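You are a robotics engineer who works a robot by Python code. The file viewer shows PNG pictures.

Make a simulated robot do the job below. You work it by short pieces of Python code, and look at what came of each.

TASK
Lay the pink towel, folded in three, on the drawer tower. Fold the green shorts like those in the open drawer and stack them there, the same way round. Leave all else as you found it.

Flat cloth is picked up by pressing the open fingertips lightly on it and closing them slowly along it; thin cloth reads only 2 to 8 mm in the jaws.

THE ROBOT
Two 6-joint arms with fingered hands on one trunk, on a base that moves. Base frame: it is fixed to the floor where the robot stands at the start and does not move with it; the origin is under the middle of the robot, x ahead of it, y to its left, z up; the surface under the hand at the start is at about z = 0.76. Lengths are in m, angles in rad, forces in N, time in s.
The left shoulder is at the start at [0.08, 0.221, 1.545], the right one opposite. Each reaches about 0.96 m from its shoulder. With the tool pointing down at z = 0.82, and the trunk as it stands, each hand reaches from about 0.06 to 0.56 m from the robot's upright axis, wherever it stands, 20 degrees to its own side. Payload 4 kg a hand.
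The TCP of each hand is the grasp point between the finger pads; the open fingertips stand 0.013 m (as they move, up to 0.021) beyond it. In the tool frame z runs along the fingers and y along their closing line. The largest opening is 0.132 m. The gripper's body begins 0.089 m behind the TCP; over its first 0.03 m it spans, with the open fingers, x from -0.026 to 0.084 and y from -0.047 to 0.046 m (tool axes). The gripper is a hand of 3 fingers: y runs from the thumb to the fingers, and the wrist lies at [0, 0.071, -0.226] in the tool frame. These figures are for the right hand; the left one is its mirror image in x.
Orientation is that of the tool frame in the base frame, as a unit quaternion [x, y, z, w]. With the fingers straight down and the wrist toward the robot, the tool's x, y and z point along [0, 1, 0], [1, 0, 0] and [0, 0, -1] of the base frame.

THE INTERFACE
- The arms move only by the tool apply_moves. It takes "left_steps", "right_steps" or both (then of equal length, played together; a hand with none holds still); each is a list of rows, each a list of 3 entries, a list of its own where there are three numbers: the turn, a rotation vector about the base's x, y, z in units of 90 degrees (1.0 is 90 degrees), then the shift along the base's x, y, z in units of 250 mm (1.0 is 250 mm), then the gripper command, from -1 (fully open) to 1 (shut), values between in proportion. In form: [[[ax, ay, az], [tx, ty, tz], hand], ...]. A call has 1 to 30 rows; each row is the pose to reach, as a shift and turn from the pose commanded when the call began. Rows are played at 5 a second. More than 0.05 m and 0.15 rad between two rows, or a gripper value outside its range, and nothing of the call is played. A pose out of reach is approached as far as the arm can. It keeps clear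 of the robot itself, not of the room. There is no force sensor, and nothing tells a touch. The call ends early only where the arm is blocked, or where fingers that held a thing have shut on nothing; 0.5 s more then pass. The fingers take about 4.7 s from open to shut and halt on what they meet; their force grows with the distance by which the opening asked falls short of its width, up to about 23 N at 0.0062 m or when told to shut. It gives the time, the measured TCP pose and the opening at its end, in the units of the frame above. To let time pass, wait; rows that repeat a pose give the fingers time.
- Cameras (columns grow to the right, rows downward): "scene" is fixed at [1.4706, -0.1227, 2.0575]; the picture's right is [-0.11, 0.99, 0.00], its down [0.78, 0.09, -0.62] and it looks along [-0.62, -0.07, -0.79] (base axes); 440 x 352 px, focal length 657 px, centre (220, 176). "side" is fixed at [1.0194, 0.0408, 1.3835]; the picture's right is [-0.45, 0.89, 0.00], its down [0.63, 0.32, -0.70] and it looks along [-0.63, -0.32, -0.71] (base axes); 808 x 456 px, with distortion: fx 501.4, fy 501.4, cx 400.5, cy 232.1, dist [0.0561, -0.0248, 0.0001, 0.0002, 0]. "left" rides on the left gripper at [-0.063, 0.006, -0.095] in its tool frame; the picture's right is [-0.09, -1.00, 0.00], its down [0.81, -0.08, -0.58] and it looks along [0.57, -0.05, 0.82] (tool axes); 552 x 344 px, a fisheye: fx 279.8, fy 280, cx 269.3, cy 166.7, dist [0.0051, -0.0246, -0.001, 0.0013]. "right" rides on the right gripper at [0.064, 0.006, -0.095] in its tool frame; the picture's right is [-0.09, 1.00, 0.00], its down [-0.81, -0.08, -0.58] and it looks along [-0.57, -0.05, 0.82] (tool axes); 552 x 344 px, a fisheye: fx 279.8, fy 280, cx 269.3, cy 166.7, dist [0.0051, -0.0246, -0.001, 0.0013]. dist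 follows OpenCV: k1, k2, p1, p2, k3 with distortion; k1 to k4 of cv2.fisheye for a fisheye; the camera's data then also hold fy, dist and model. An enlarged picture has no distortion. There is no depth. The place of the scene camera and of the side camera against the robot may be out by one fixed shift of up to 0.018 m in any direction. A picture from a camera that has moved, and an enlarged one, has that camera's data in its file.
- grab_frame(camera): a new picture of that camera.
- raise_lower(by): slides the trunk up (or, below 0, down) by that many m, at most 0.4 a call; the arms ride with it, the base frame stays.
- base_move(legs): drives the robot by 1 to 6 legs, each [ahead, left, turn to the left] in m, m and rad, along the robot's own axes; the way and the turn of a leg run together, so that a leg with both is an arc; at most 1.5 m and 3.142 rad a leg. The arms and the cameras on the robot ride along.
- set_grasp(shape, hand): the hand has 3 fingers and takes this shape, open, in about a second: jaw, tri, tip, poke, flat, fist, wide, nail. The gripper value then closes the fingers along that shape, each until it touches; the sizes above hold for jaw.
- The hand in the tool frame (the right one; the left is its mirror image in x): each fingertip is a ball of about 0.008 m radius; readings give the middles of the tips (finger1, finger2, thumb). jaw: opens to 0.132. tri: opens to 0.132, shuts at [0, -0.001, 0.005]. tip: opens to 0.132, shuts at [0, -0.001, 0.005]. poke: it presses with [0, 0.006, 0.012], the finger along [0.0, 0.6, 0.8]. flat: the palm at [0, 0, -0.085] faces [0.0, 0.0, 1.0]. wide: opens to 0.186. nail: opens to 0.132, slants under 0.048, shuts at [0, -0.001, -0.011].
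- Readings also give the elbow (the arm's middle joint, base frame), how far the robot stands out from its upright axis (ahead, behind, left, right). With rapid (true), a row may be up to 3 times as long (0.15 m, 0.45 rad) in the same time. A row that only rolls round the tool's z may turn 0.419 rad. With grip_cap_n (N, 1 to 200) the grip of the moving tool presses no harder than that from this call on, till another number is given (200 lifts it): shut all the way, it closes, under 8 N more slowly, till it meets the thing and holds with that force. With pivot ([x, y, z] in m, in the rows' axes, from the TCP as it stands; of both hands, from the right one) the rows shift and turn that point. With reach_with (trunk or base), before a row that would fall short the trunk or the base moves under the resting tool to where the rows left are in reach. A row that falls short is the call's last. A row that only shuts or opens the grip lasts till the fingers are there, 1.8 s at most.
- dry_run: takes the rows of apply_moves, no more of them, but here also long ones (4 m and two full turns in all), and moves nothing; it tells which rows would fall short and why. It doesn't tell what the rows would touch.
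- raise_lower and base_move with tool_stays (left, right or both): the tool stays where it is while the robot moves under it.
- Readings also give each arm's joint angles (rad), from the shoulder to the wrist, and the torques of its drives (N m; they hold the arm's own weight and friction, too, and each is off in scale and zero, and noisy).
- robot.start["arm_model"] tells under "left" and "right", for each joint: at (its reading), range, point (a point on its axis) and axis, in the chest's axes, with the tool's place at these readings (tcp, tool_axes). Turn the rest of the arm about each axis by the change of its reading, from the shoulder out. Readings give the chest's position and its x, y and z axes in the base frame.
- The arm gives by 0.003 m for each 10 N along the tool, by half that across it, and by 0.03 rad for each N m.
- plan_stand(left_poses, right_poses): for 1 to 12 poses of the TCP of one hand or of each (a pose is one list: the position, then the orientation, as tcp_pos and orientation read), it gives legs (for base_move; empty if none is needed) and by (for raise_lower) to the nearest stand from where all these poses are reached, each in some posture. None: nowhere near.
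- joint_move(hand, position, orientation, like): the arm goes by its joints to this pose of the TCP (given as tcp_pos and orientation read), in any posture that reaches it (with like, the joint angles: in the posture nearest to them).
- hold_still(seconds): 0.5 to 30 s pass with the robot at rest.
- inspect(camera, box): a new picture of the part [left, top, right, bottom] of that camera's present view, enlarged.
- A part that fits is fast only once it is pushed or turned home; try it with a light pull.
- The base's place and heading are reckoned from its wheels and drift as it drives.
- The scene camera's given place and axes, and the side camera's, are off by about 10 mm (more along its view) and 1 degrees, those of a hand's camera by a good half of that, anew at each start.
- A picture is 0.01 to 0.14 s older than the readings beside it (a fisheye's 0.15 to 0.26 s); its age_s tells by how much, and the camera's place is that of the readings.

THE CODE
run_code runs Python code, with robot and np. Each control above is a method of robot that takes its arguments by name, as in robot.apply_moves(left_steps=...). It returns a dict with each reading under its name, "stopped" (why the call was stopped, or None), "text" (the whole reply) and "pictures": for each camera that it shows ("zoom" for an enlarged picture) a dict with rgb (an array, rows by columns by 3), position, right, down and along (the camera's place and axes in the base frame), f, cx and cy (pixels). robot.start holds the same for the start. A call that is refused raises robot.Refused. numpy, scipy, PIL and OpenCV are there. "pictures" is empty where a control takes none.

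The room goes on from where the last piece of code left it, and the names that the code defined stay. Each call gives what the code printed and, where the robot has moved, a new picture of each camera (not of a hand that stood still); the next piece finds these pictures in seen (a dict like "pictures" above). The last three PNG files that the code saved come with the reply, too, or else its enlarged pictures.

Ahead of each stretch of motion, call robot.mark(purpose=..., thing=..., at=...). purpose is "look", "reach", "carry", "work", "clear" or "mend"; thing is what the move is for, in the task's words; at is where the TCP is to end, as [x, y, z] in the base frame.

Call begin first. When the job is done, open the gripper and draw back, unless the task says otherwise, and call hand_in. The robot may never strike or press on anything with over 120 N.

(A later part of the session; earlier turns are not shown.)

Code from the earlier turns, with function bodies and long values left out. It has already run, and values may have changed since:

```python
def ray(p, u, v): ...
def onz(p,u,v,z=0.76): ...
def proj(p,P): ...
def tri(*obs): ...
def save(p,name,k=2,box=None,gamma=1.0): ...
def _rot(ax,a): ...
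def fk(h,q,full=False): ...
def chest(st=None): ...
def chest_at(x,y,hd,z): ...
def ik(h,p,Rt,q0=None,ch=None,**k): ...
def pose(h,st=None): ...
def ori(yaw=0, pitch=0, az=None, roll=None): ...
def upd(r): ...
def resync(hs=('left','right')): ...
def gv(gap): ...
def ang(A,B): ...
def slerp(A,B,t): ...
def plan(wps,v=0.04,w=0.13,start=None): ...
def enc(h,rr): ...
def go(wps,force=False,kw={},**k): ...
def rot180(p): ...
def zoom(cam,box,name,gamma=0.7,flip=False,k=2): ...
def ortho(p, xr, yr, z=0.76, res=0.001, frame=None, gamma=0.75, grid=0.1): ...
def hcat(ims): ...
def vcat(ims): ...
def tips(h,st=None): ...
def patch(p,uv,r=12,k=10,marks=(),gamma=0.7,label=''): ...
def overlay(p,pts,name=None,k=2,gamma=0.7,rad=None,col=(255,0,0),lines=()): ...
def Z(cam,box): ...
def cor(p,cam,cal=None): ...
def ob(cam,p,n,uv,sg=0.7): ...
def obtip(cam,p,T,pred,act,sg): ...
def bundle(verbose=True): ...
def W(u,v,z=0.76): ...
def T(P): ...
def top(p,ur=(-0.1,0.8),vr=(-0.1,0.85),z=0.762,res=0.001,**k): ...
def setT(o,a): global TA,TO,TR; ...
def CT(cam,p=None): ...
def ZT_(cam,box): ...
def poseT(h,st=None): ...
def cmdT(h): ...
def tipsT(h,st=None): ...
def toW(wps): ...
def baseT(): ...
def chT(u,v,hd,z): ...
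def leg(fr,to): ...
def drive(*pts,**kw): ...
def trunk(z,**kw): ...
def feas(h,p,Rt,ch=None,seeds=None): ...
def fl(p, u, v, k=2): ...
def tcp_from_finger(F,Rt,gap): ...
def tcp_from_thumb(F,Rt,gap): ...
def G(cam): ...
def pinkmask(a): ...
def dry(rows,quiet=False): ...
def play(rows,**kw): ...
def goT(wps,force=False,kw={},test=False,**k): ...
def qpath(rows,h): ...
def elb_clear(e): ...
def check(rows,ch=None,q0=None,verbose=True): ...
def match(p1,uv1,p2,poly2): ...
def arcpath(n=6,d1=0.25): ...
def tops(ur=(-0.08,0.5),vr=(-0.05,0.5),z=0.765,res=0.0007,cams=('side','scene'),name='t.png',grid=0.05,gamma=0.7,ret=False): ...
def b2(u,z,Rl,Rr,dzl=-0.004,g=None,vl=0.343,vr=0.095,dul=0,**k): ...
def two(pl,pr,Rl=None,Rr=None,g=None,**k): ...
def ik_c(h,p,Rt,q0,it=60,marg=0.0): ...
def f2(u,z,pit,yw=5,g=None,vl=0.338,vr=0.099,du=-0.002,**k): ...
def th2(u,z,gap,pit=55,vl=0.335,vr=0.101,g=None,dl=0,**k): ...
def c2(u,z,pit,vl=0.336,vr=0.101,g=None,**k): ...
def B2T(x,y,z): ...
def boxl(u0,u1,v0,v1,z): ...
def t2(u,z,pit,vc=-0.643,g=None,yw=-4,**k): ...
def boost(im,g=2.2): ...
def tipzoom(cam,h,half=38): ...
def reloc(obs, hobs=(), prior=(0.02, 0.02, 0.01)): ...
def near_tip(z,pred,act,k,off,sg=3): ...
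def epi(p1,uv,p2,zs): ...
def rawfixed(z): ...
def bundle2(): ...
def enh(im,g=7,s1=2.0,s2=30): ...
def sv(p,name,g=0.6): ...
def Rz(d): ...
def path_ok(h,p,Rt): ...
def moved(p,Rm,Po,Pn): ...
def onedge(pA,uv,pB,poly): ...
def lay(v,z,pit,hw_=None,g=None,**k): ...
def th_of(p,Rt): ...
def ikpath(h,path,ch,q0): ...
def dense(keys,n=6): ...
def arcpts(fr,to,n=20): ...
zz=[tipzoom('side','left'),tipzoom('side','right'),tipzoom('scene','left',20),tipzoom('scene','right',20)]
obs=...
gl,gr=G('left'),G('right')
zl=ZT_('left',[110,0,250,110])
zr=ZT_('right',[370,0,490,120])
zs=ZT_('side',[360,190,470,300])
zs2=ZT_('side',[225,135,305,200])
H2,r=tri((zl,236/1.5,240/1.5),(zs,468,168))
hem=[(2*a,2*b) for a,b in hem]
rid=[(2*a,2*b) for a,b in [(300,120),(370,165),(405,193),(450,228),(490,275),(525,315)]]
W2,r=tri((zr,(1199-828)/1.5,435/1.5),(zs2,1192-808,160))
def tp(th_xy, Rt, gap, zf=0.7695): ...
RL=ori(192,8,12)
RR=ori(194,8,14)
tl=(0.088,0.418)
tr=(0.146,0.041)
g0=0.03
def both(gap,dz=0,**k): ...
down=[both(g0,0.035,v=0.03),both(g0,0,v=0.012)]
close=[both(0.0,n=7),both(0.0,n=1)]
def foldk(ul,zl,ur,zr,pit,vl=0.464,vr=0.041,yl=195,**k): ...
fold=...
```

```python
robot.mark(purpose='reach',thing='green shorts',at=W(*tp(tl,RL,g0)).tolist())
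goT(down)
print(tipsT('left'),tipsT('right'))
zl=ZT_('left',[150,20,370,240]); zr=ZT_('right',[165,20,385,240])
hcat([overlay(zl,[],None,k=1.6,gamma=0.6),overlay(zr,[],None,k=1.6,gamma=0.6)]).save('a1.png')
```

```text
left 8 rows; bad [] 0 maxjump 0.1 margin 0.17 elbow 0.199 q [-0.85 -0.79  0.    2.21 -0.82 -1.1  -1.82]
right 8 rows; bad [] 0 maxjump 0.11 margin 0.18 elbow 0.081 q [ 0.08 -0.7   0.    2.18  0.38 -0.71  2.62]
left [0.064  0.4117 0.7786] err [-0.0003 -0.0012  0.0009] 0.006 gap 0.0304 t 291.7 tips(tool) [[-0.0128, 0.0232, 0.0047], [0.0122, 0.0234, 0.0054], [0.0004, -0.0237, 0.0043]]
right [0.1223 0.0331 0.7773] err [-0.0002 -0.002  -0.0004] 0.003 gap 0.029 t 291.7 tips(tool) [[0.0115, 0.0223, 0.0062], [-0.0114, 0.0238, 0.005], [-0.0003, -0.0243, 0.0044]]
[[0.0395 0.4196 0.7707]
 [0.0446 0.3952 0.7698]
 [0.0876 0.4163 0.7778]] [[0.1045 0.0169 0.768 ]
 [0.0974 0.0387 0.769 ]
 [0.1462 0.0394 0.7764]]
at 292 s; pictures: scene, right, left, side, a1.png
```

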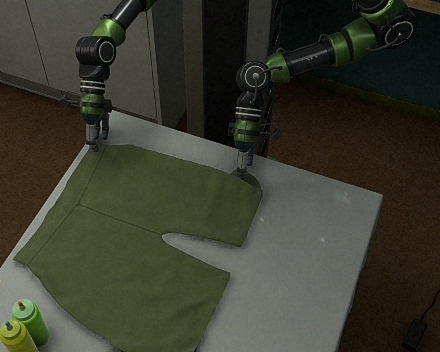

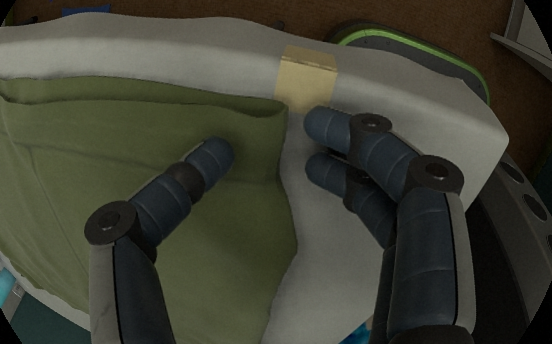

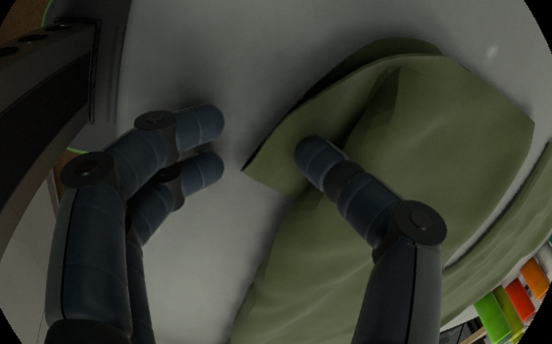

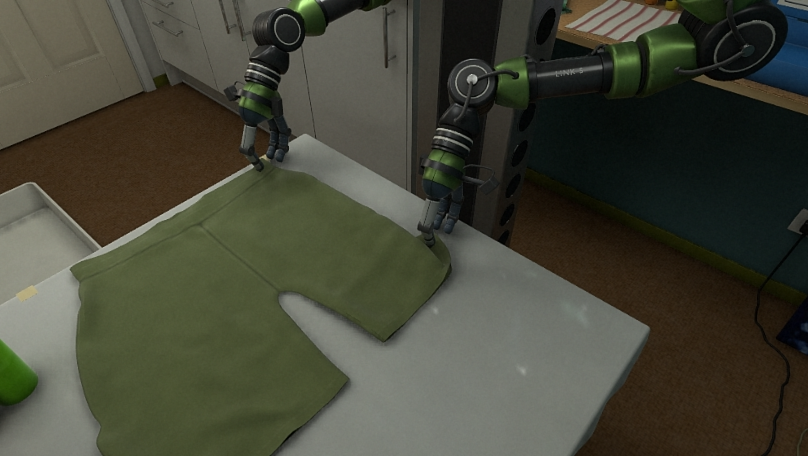

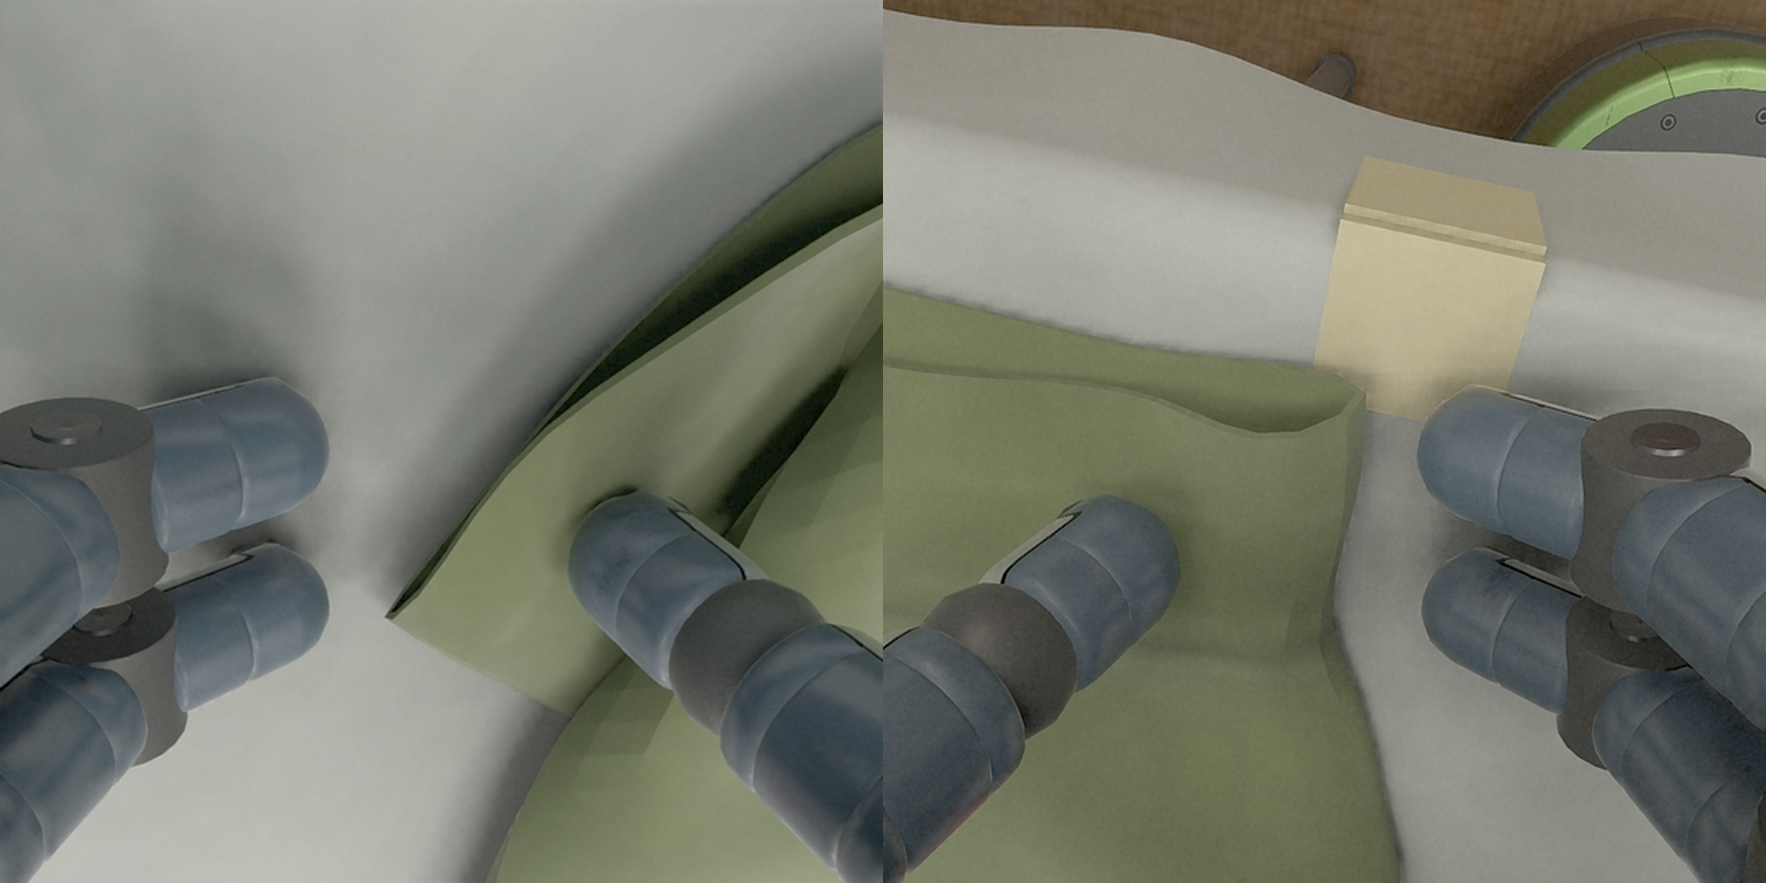

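```python
RL=ori(192,2,12); RR=ori(194,2,14); tl=(0.088,0.418); tr=(0.146,0.042)
w1=[both(0.024,n=2)]
RL=ori(192,6,12); RR=ori(194,6,14)
goT(w1+[both(0.0,n=6),both(0.0,n=1)])
zl=ZT_('left',[150,20,370,240]); zr=ZT_('right',[165,20,385,240])
hcat([overlay(zl,[],None,k=1.6,gamma=0.6),overlay(zr,[],None,k=1.6,gamma=0.6)]).save('a1.png')
```

```text
left 9 rows; bad [] 0 maxjump 0.18 margin 0.34 elbow 0.237 q [-0.66 -0.75  0.    2.2  -0.71 -1.   -2.02]
right 9 rows; bad [] 0 maxjump 0.11 margin 0.22 elbow 0.09 q [ 0.02 -0.64  0.    2.16  0.29 -0.76  2.74]
left [0.0789 0.4145 0.7759] err [-0.     -0.0015  0.0006] 0.005 gap 0.004 t 294.1 tips(tool) [[-0.0121, 0.0037, 0.0021], [0.0123, 0.0054, 0.0034], [0.0007, 0.0005, -0.0012]]
right [0.1374 0.0374 0.7753] err [ 0.0004 -0.0023 -0.    ] 0.005 gap 0.0056 t 294.1 tips(tool) [[0.0121, 0.0076, 0.0045], [-0.0125, 0.0029, 0.0022], [0.0005, -0.0017, -0.0014]]
at 294 s; pictures: scene, right, left, side, a1.png
```

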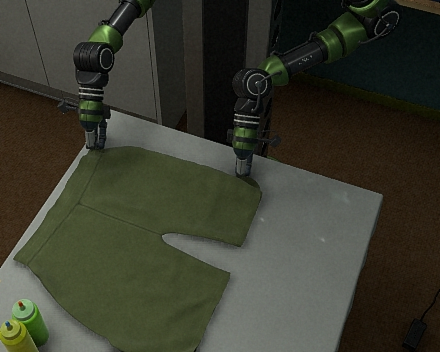

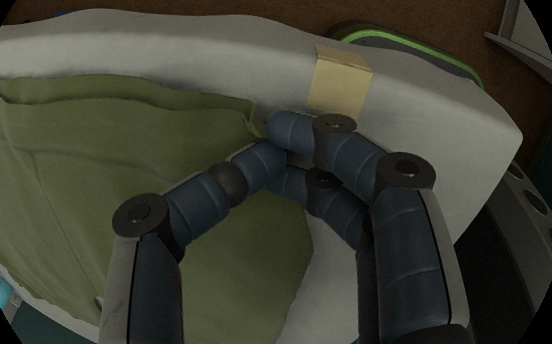

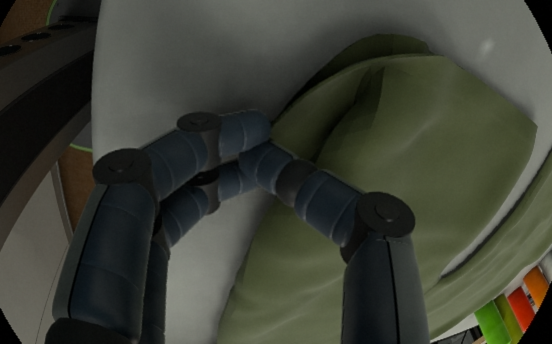

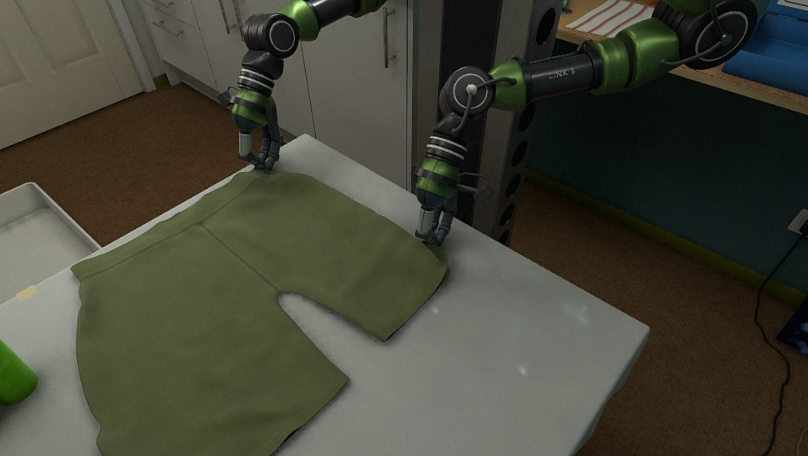

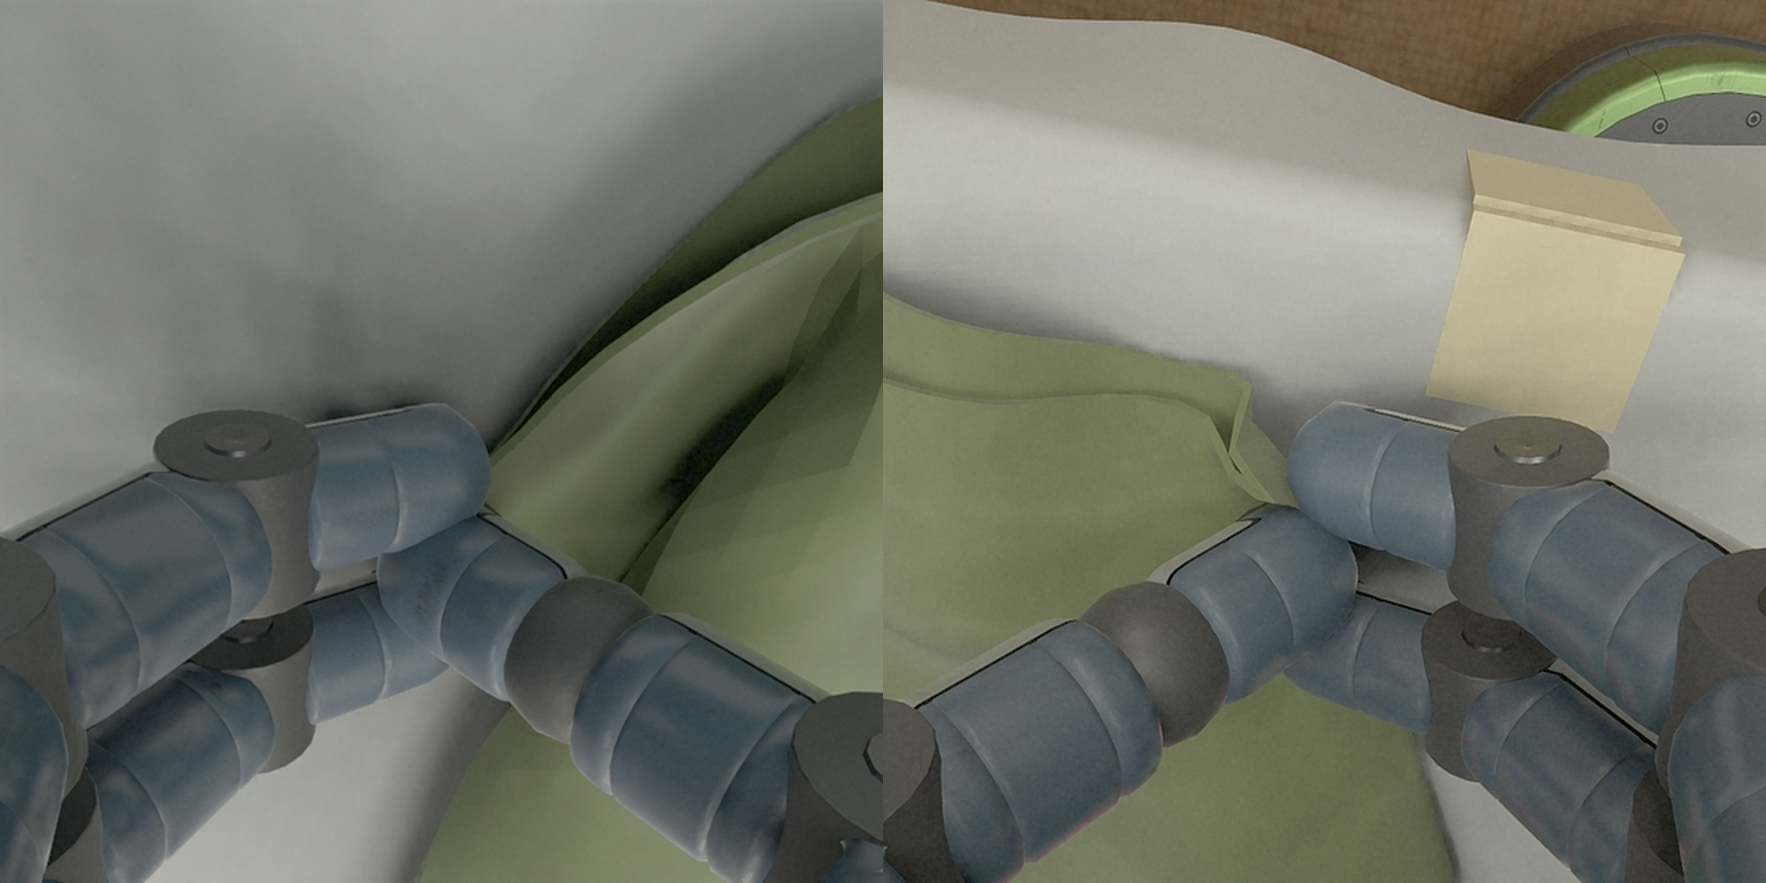

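```python
robot.mark(purpose='work',thing='green shorts',at=W(0.60,0.465,0.79).tolist())
pl,_=cmdT('left'); pr,_=cmdT('right')
goT([two(pl+[-0.008,0.012,0.032],pr+[0.002,0,0.032],n=3)])
zl=ZT_('left',[150,20,370,240]); zr=ZT_('right',[165,20,385,240])
hcat([overlay(zl,[],None,k=1.6,gamma=0.6),overlay(zr,[],None,k=1.6,gamma=0.6)]).save('a1.png')
zs=ZT_('side',[360,180,480,300]); zs2=ZT_('side',[215,115,315,200])
hcat([overlay(zs,[],None,k=1,gamma=0.6),overlay(zs2,[],None,k=1,gamma=0.6)]).save('a2.png')
```

```text
left 3 rows; bad [] 0 maxjump 0.05 margin 0.25 elbow 0.243 q [-0.61 -0.81  0.    2.32 -0.67 -1.01 -2.1 ]
right 3 rows; bad [] 0 maxjump 0.04 margin 0.23 elbow 0.095 q [ 0.02 -0.65  0.    2.26  0.26 -0.85  2.78]
STOPPED stopped in row 3 (left hand): the held thing left the tool; the commanded pose is now the measured one
time: 295.8
left_tcp_pos: [0.4743, -0.1777, 0.8082]
left_orientation: [-0.686, 0.726, -0.037, 0.037]
left_finger_gap: 0.0
left_shape: jaw
left_fingertips: [[-0.0118, 0.0046, 0.0054], [0.0123, 0.0037, 0.005], [0.0001, -0.0031, 0.0035]]
left_joint angles: [-0.635, -0.819, 0.0, 2.323, -0.688, -1.025, -2.073]
left_joint torques: [0.42, -5.23, 0.6, 6.56, -0.29, 0.18, 0.1]
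left_elbow: [0.172, 0.094, 1.086]
right_tcp_pos: [0.4379, -0.571, 0.8074]
right_orientation: [-0.699, 0.714, -0.039, 0.035]
right_finger_gap: 0.004
right_shape: jaw
right_fingertips: [[0.0121, 0.0076, 0.0045], [-0.0125, 0.0029, 0.0022], [0.0005, -0.0017, -0.0014]]
right_joint angles: [0.019, -0.658, 0.0, 2.265, 0.257, -0.84, 2.777]
right_joint torques: [-0.55, -2.05, -1.97, 10.51, 0.25, 0.23, 0.03]
right_elbow: [0.015, -0.47, 1.05]
left joints allow a turn about the tool's z of: [0.349, -1.222]
right joints allow a turn about the tool's z of: [0.0, -0.349]
trunk travel left (down, up): [-0.622, 0.218]
robot x, y, heading: [0.1901, -0.2935, -0.274]
stands out: [0.37, 0.29, 0.45, 0.29]
chest position: [0.1882, -0.2926, 1.3697]
chest axes: [[0.9634, -0.2682, 0.0001], [0.2682, 0.9634, -0.0003], [0.0, 0.0003, 1.0]]
stopped in row 3 (left hand): the held thing left the tool; the commanded pose is now the measured one
left [0.0706 0.4268 0.8082] err [0. 0. 0.] 0.0 gap 0.0 t 295.8 tips(tool) [[-0.0118, 0.0046, 0.0054], [0.0123, 0.0037, 0.005], [0.0001, -0.0031, 0.0035]]
right [0.139  0.0378 0.8074] err [0. 0. 0.] 0.0 gap 0.004 t 295.8 tips(tool) [[0.0121, 0.0076, 0.0045], [-0.0125, 0.0029, 0.0022], [0.0005, -0.0017, -0.0014]]
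at 298 s; pictures: scene, right, left, side, a1.png, a2.png
```

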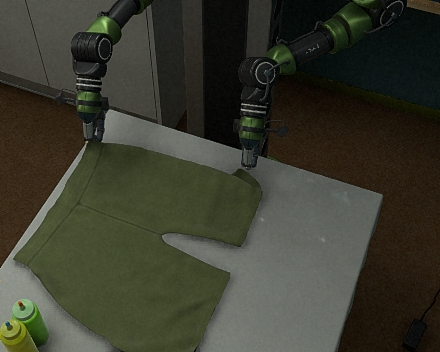

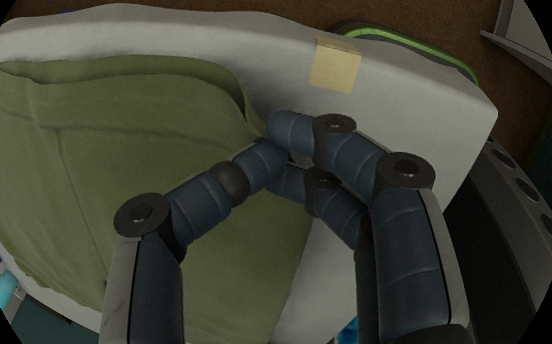

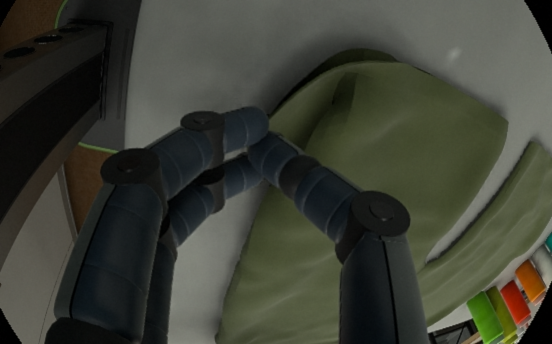

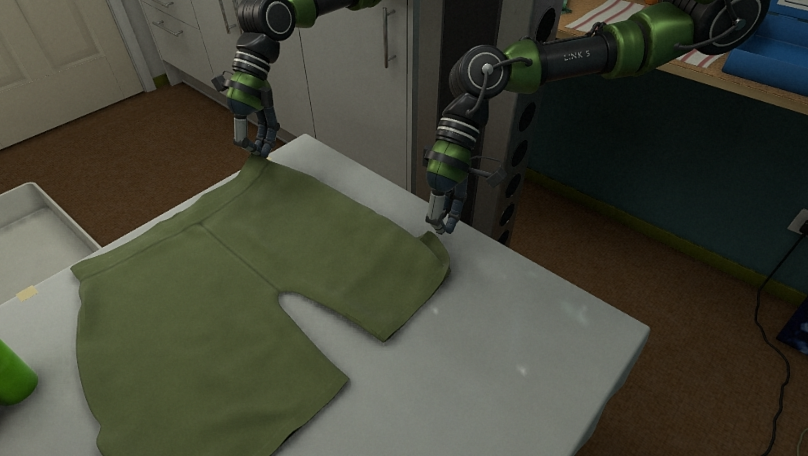

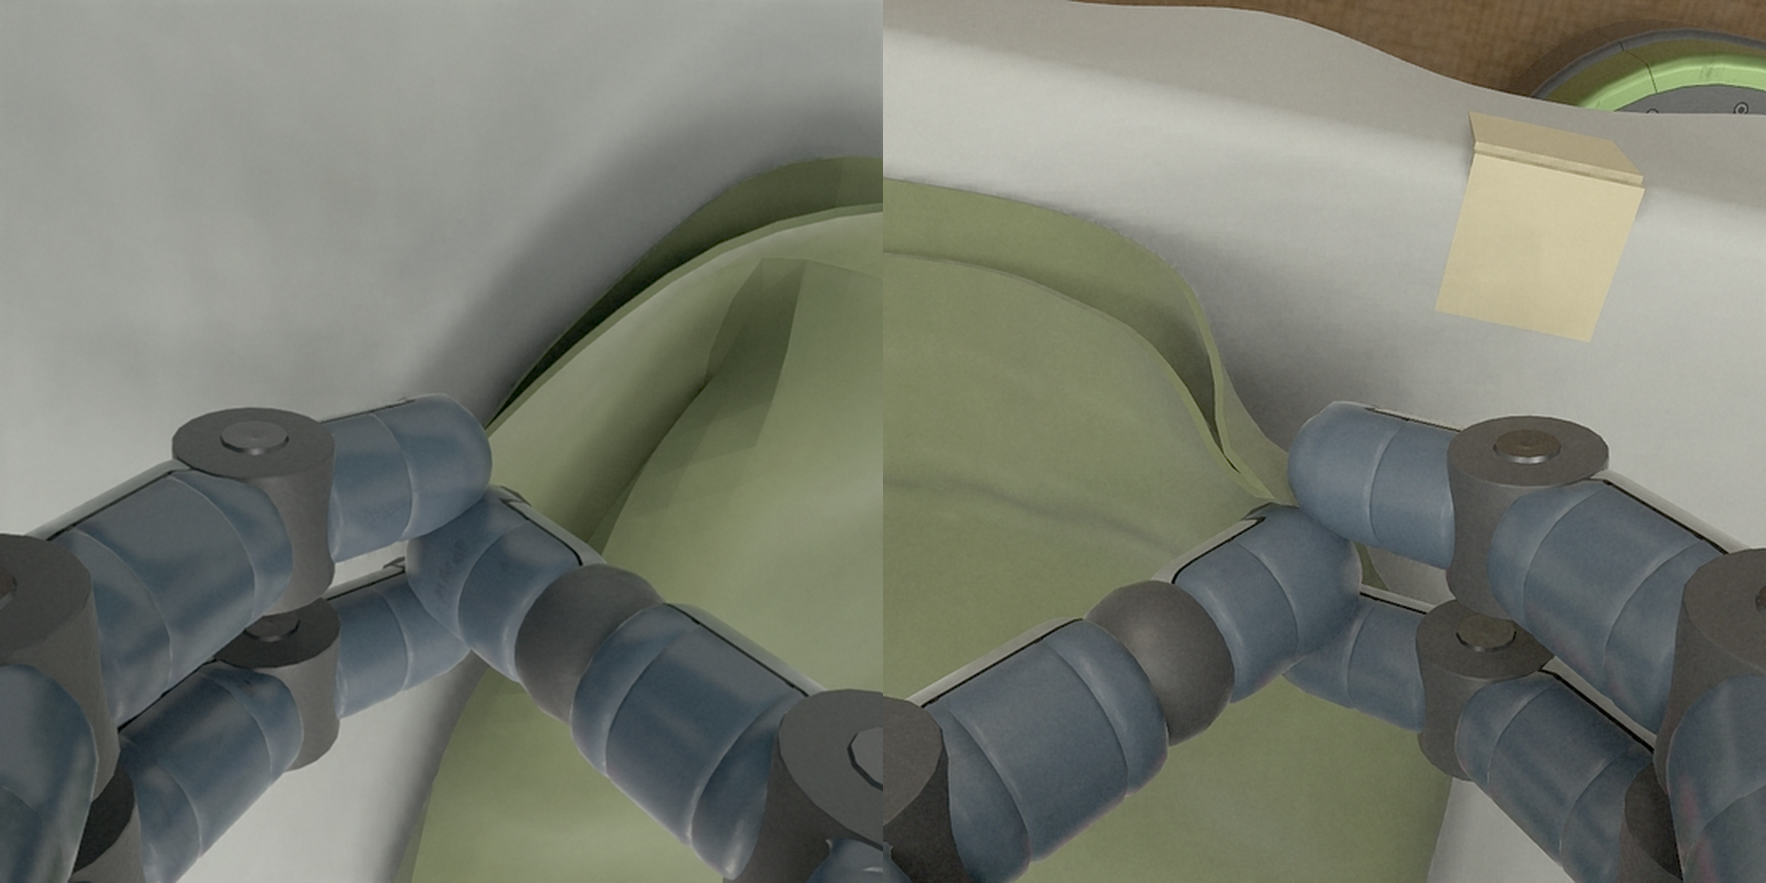

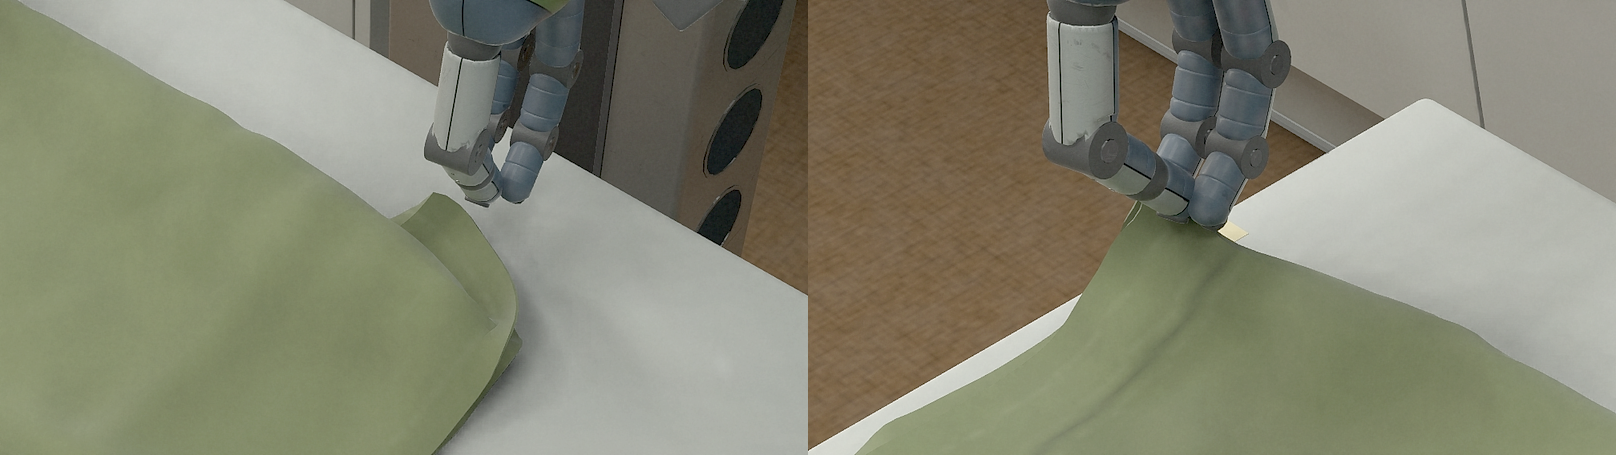

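```python
zc=ZT_('scene',[215,155,275,215]); zs=ZT_('side',[385,205,465,295])
hcat([overlay(zc,[],None,k=2,gamma=0.6),overlay(zs,[],None,k=1.3,gamma=0.6)]).save('a1.png')
hcat([ortho(zs,(0.02,0.16),(0.35,0.51),0.777,0.0002,grid=0.02),ortho(zc,(0.02,0.16),(0.35,0.51),0.777,0.0002,grid=0.02)]).save('a2.png')
```

```text
at 300 s; pictures: a1.png, a2.png
```

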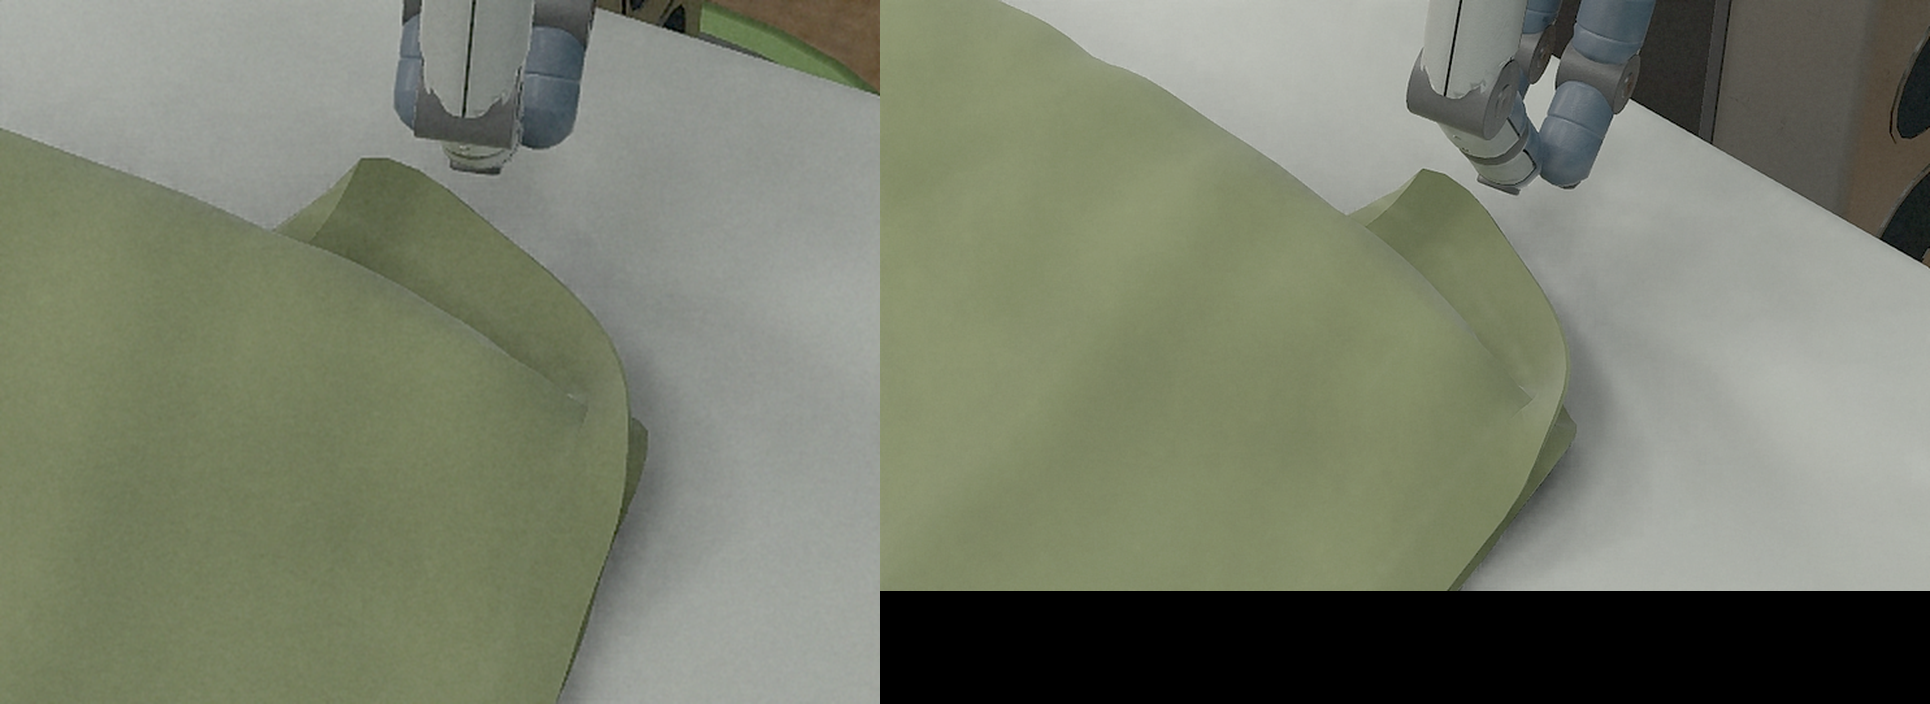

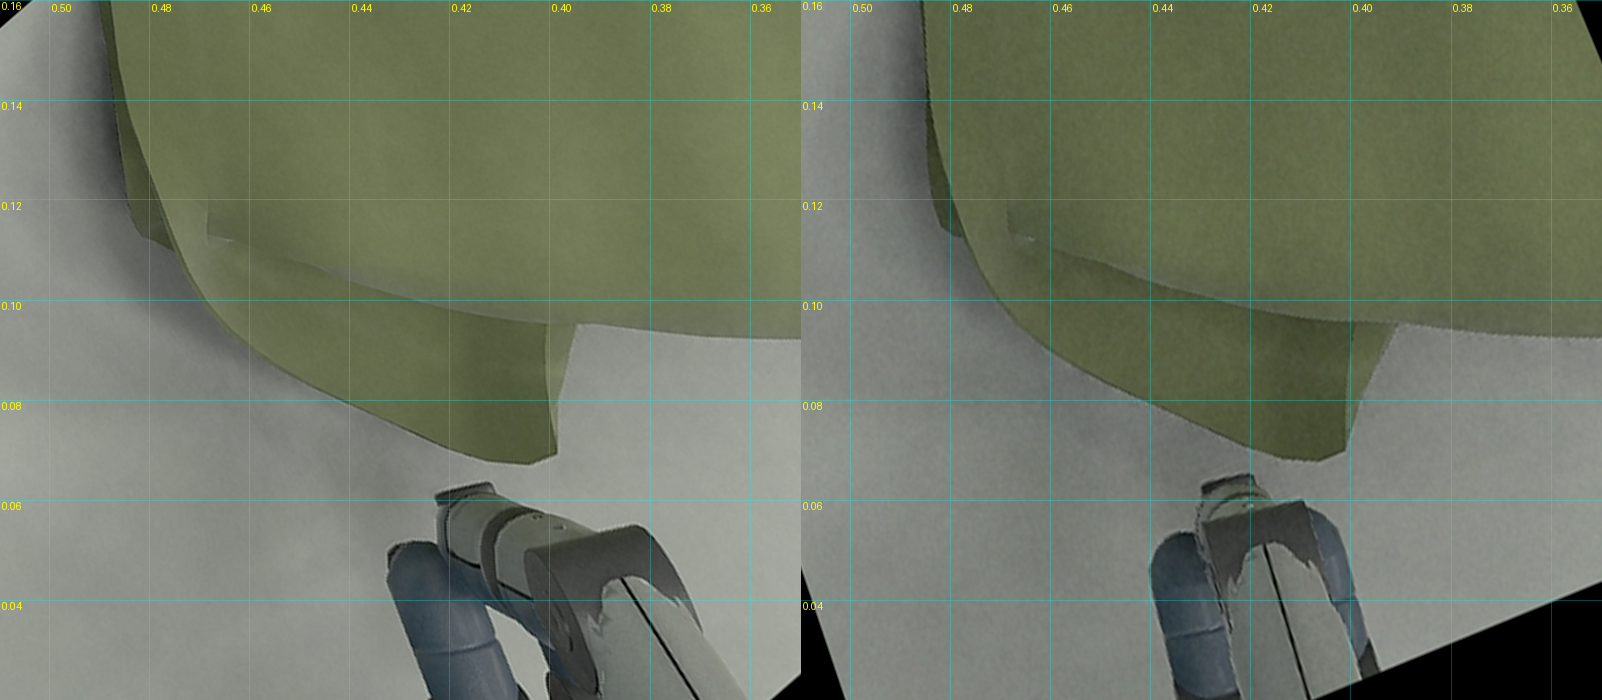

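```python
print(tri((zs,(1422-880)/1.3,169/1.3),(zc,360/2,158/2)))
RL=ori(243,1,0); tl=(0.0865,0.437); g0=0.04
robot.mark(purpose='mend',thing='green shorts',at=W(*tp(tl,RL,g0)).tolist())
wps=[{'left':(tp(tl,RL,g0)+[0,0,0.032],RL,gv(g0)),'n':8},{'left':(tp(tl,RL,g0),RL,None),'n':3}]
goT(wps)
print(tipsT('left'))
zl=ZT_('left',[150,20,370,240]); zs=ZT_('side',[385,205,465,295])
hcat([overlay(zl,[],None,k=1.6,gamma=0.6),overlay(zs,[],None,k=1.3,gamma=0.6)]).save('a1.png')
```

```text
(array([0.0753, 0.4031, 0.7841]), [0.0, 0.0])
left 11 rows; bad [] 0 maxjump 0.13 margin 0.21 elbow 0.209 q [-0.7  -0.56  0.    2.14 -0.7  -1.73 -1.4 ]
left [0.0733 0.4111 0.7755] err [-0.     -0.      0.0008] 0.005 gap 0.0396 t 303.5 tips(tool) [[-0.0121, 0.0276, 0.005], [0.0124, 0.0281, 0.0043], [0.0006, -0.0287, 0.0043]]
[[0.0501 0.392  0.77  ]
 [0.0717 0.3805 0.771 ]
 [0.0868 0.4365 0.7715]]
at 304 s; pictures: scene, left, side, a1.png
```

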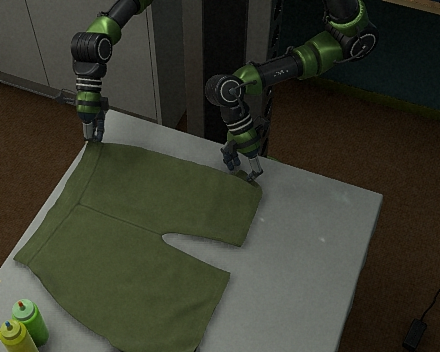

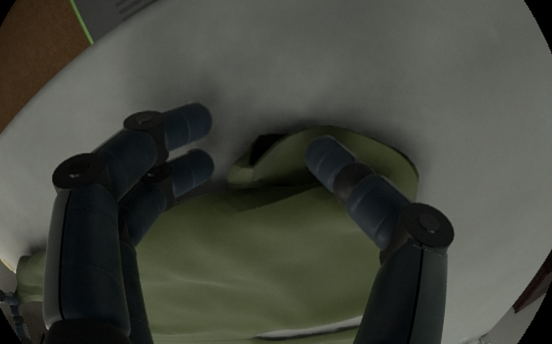

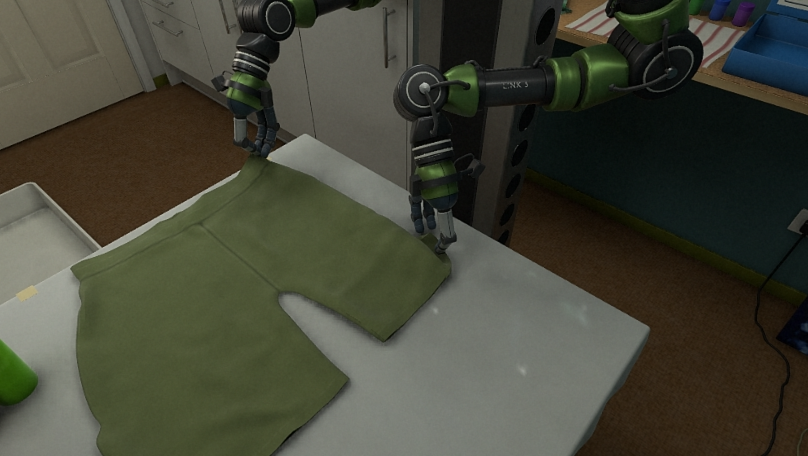

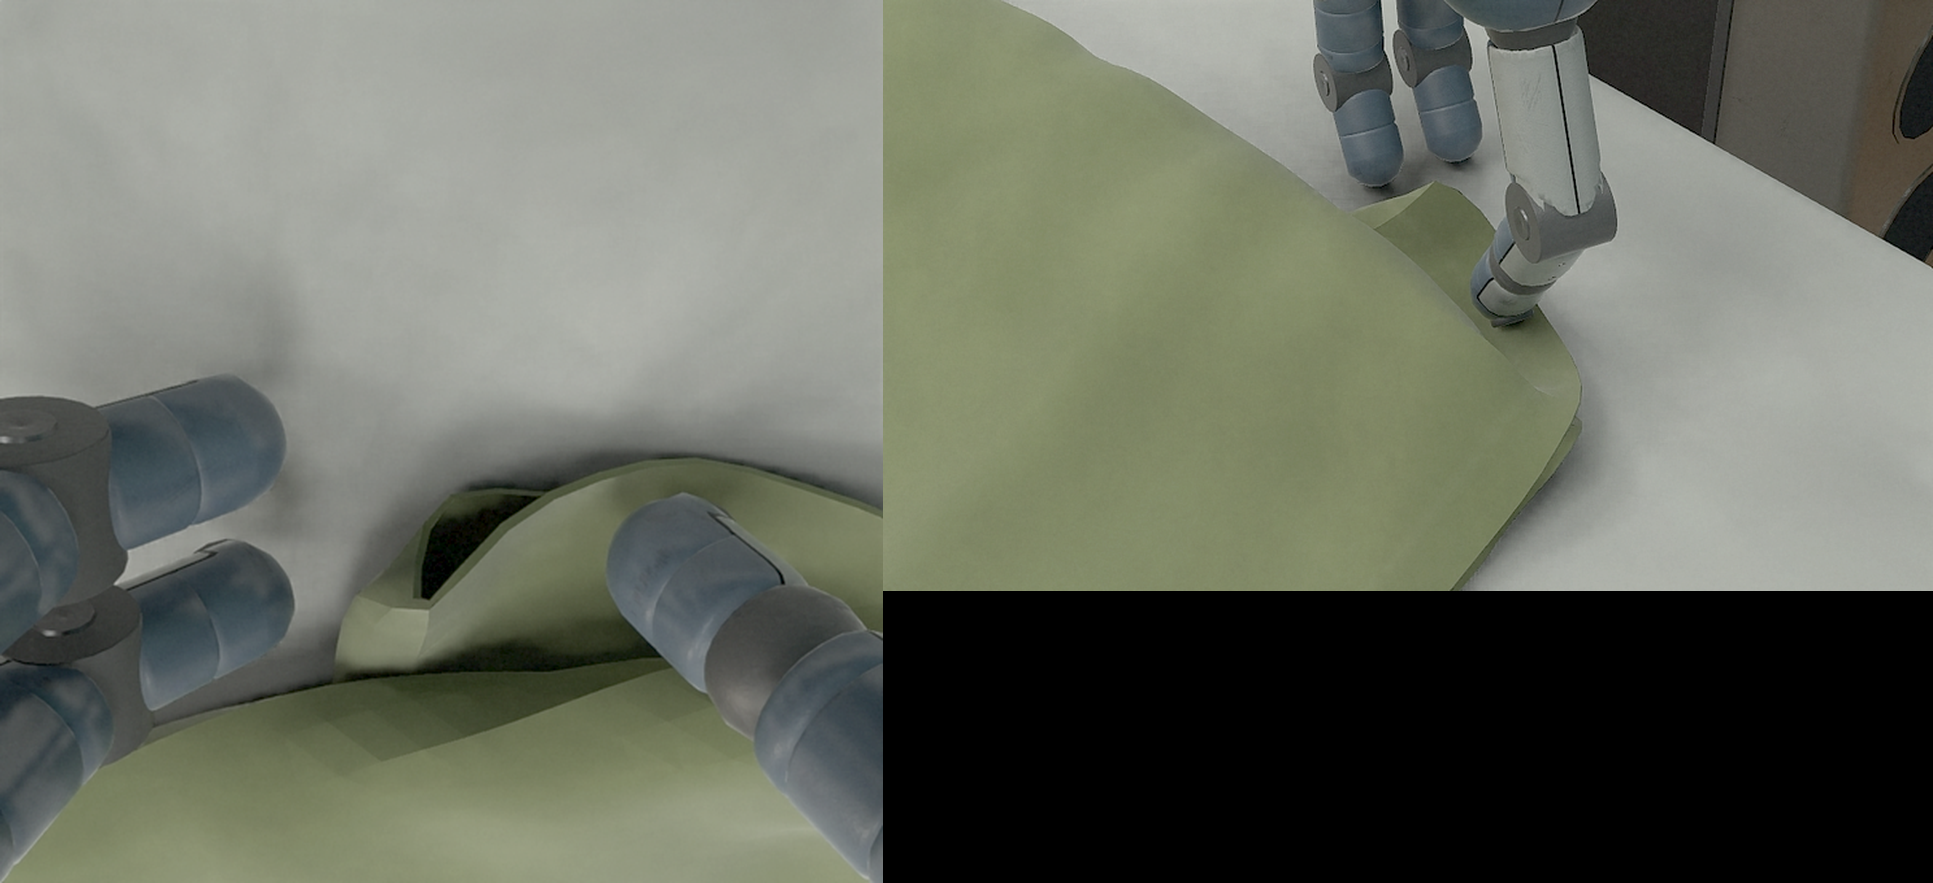

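```python
goT([{'left':(tp(tl,RL,0.0,0.769),RL,1.0),'n':9},{'left':(None,None,1.0),'n':1}])
print(tipsT('left'))
zl=ZT_('left',[150,20,370,240]); zs=ZT_('side',[385,205,465,295])
hcat([overlay(zl,[],None,k=1.6,gamma=0.6),overlay(zs,[],None,k=1.3,gamma=0.6)]).save('a1.png')
```

```text
left 10 rows; bad [] 0 maxjump 0.02 margin 0.29 elbow 0.196 q [-0.59 -0.57  0.    2.15 -0.7  -1.65 -1.48]
left [0.0829 0.4285 0.7741] err [ 0.0006 -0.0005  0.    ] 0.004 gap 0.0073 t 305.9 tips(tool) [[-0.0122, 0.0032, 0.0005], [0.0124, 0.0078, 0.0033], [0.0, -0.0027, -0.0005]]
[[0.0706 0.4312 0.7734]
 [0.0905 0.4159 0.7709]
 [0.0842 0.4309 0.7746]]
at 306 s; pictures: scene, left, side, a1.png
```

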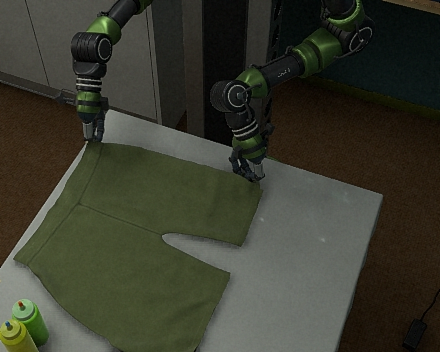

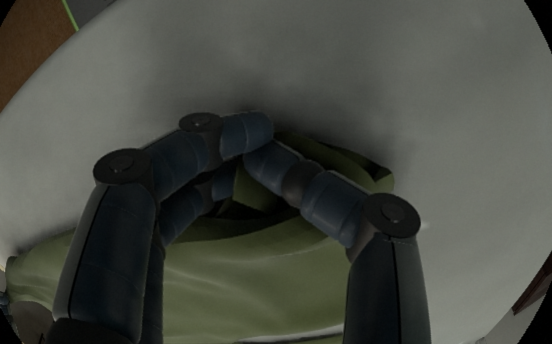

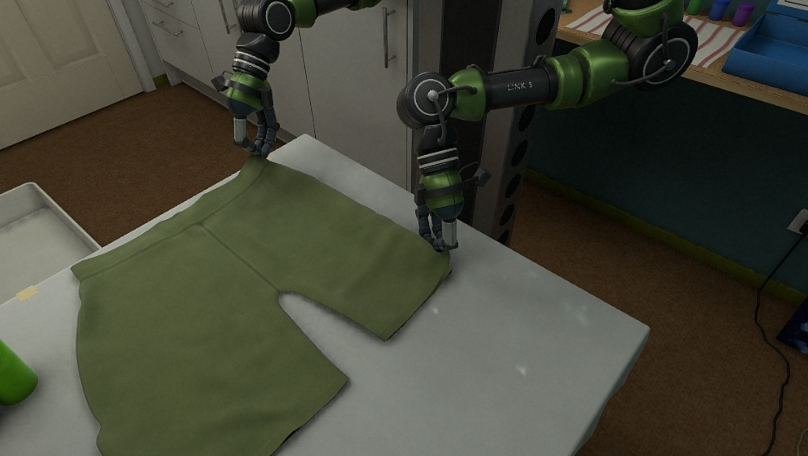

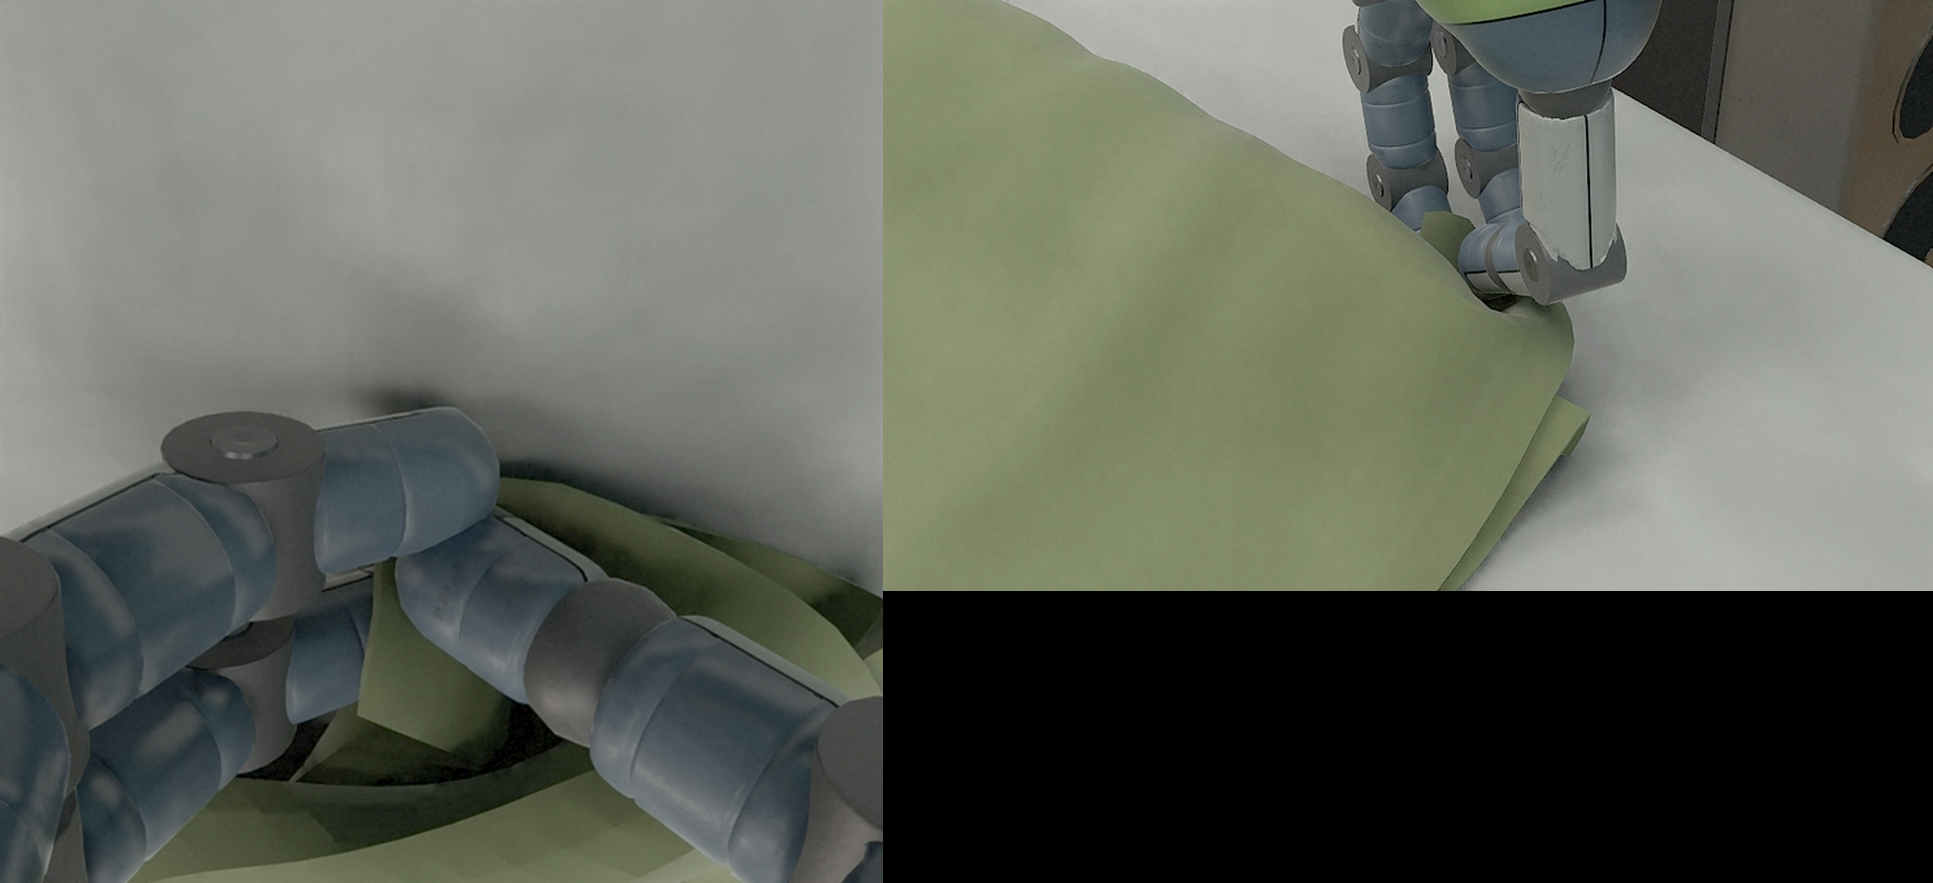

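```python
robot.mark(purpose='work',thing='green shorts',at=W(0.59,0.472,0.79).tolist())
goT([{'left':((0.062,0.452,0.795),ori(225,1,0),None),'n':3},{'left':((0.040,0.476,0.815),ori(198,0,0),None),'n':4}])
zl=ZT_('left',[120,20,430,330]); zs=ZT_('side',[250,120,500,320])
hcat([overlay(zl,[],None,k=1.3,gamma=0.6),overlay(zs,[],None,k=1.5,gamma=0.6)]).save('a1.png')
```

```text
left 7 rows; bad [] 0 maxjump 0.3 margin 0.18 elbow 0.133 q [-0.11 -0.89  0.    2.39 -0.36 -0.88 -2.57]
left [0.0399 0.4758 0.8154] err [-0.0001 -0.0002  0.0004] 0.005 gap 0.0053 t 307.9 tips(tool) [[-0.0116, 0.0012, 0.0025], [0.0121, 0.0067, 0.0043], [0.0009, -0.0024, -0.0015]]
at 308 s; pictures: scene, left, side, a1.png
```

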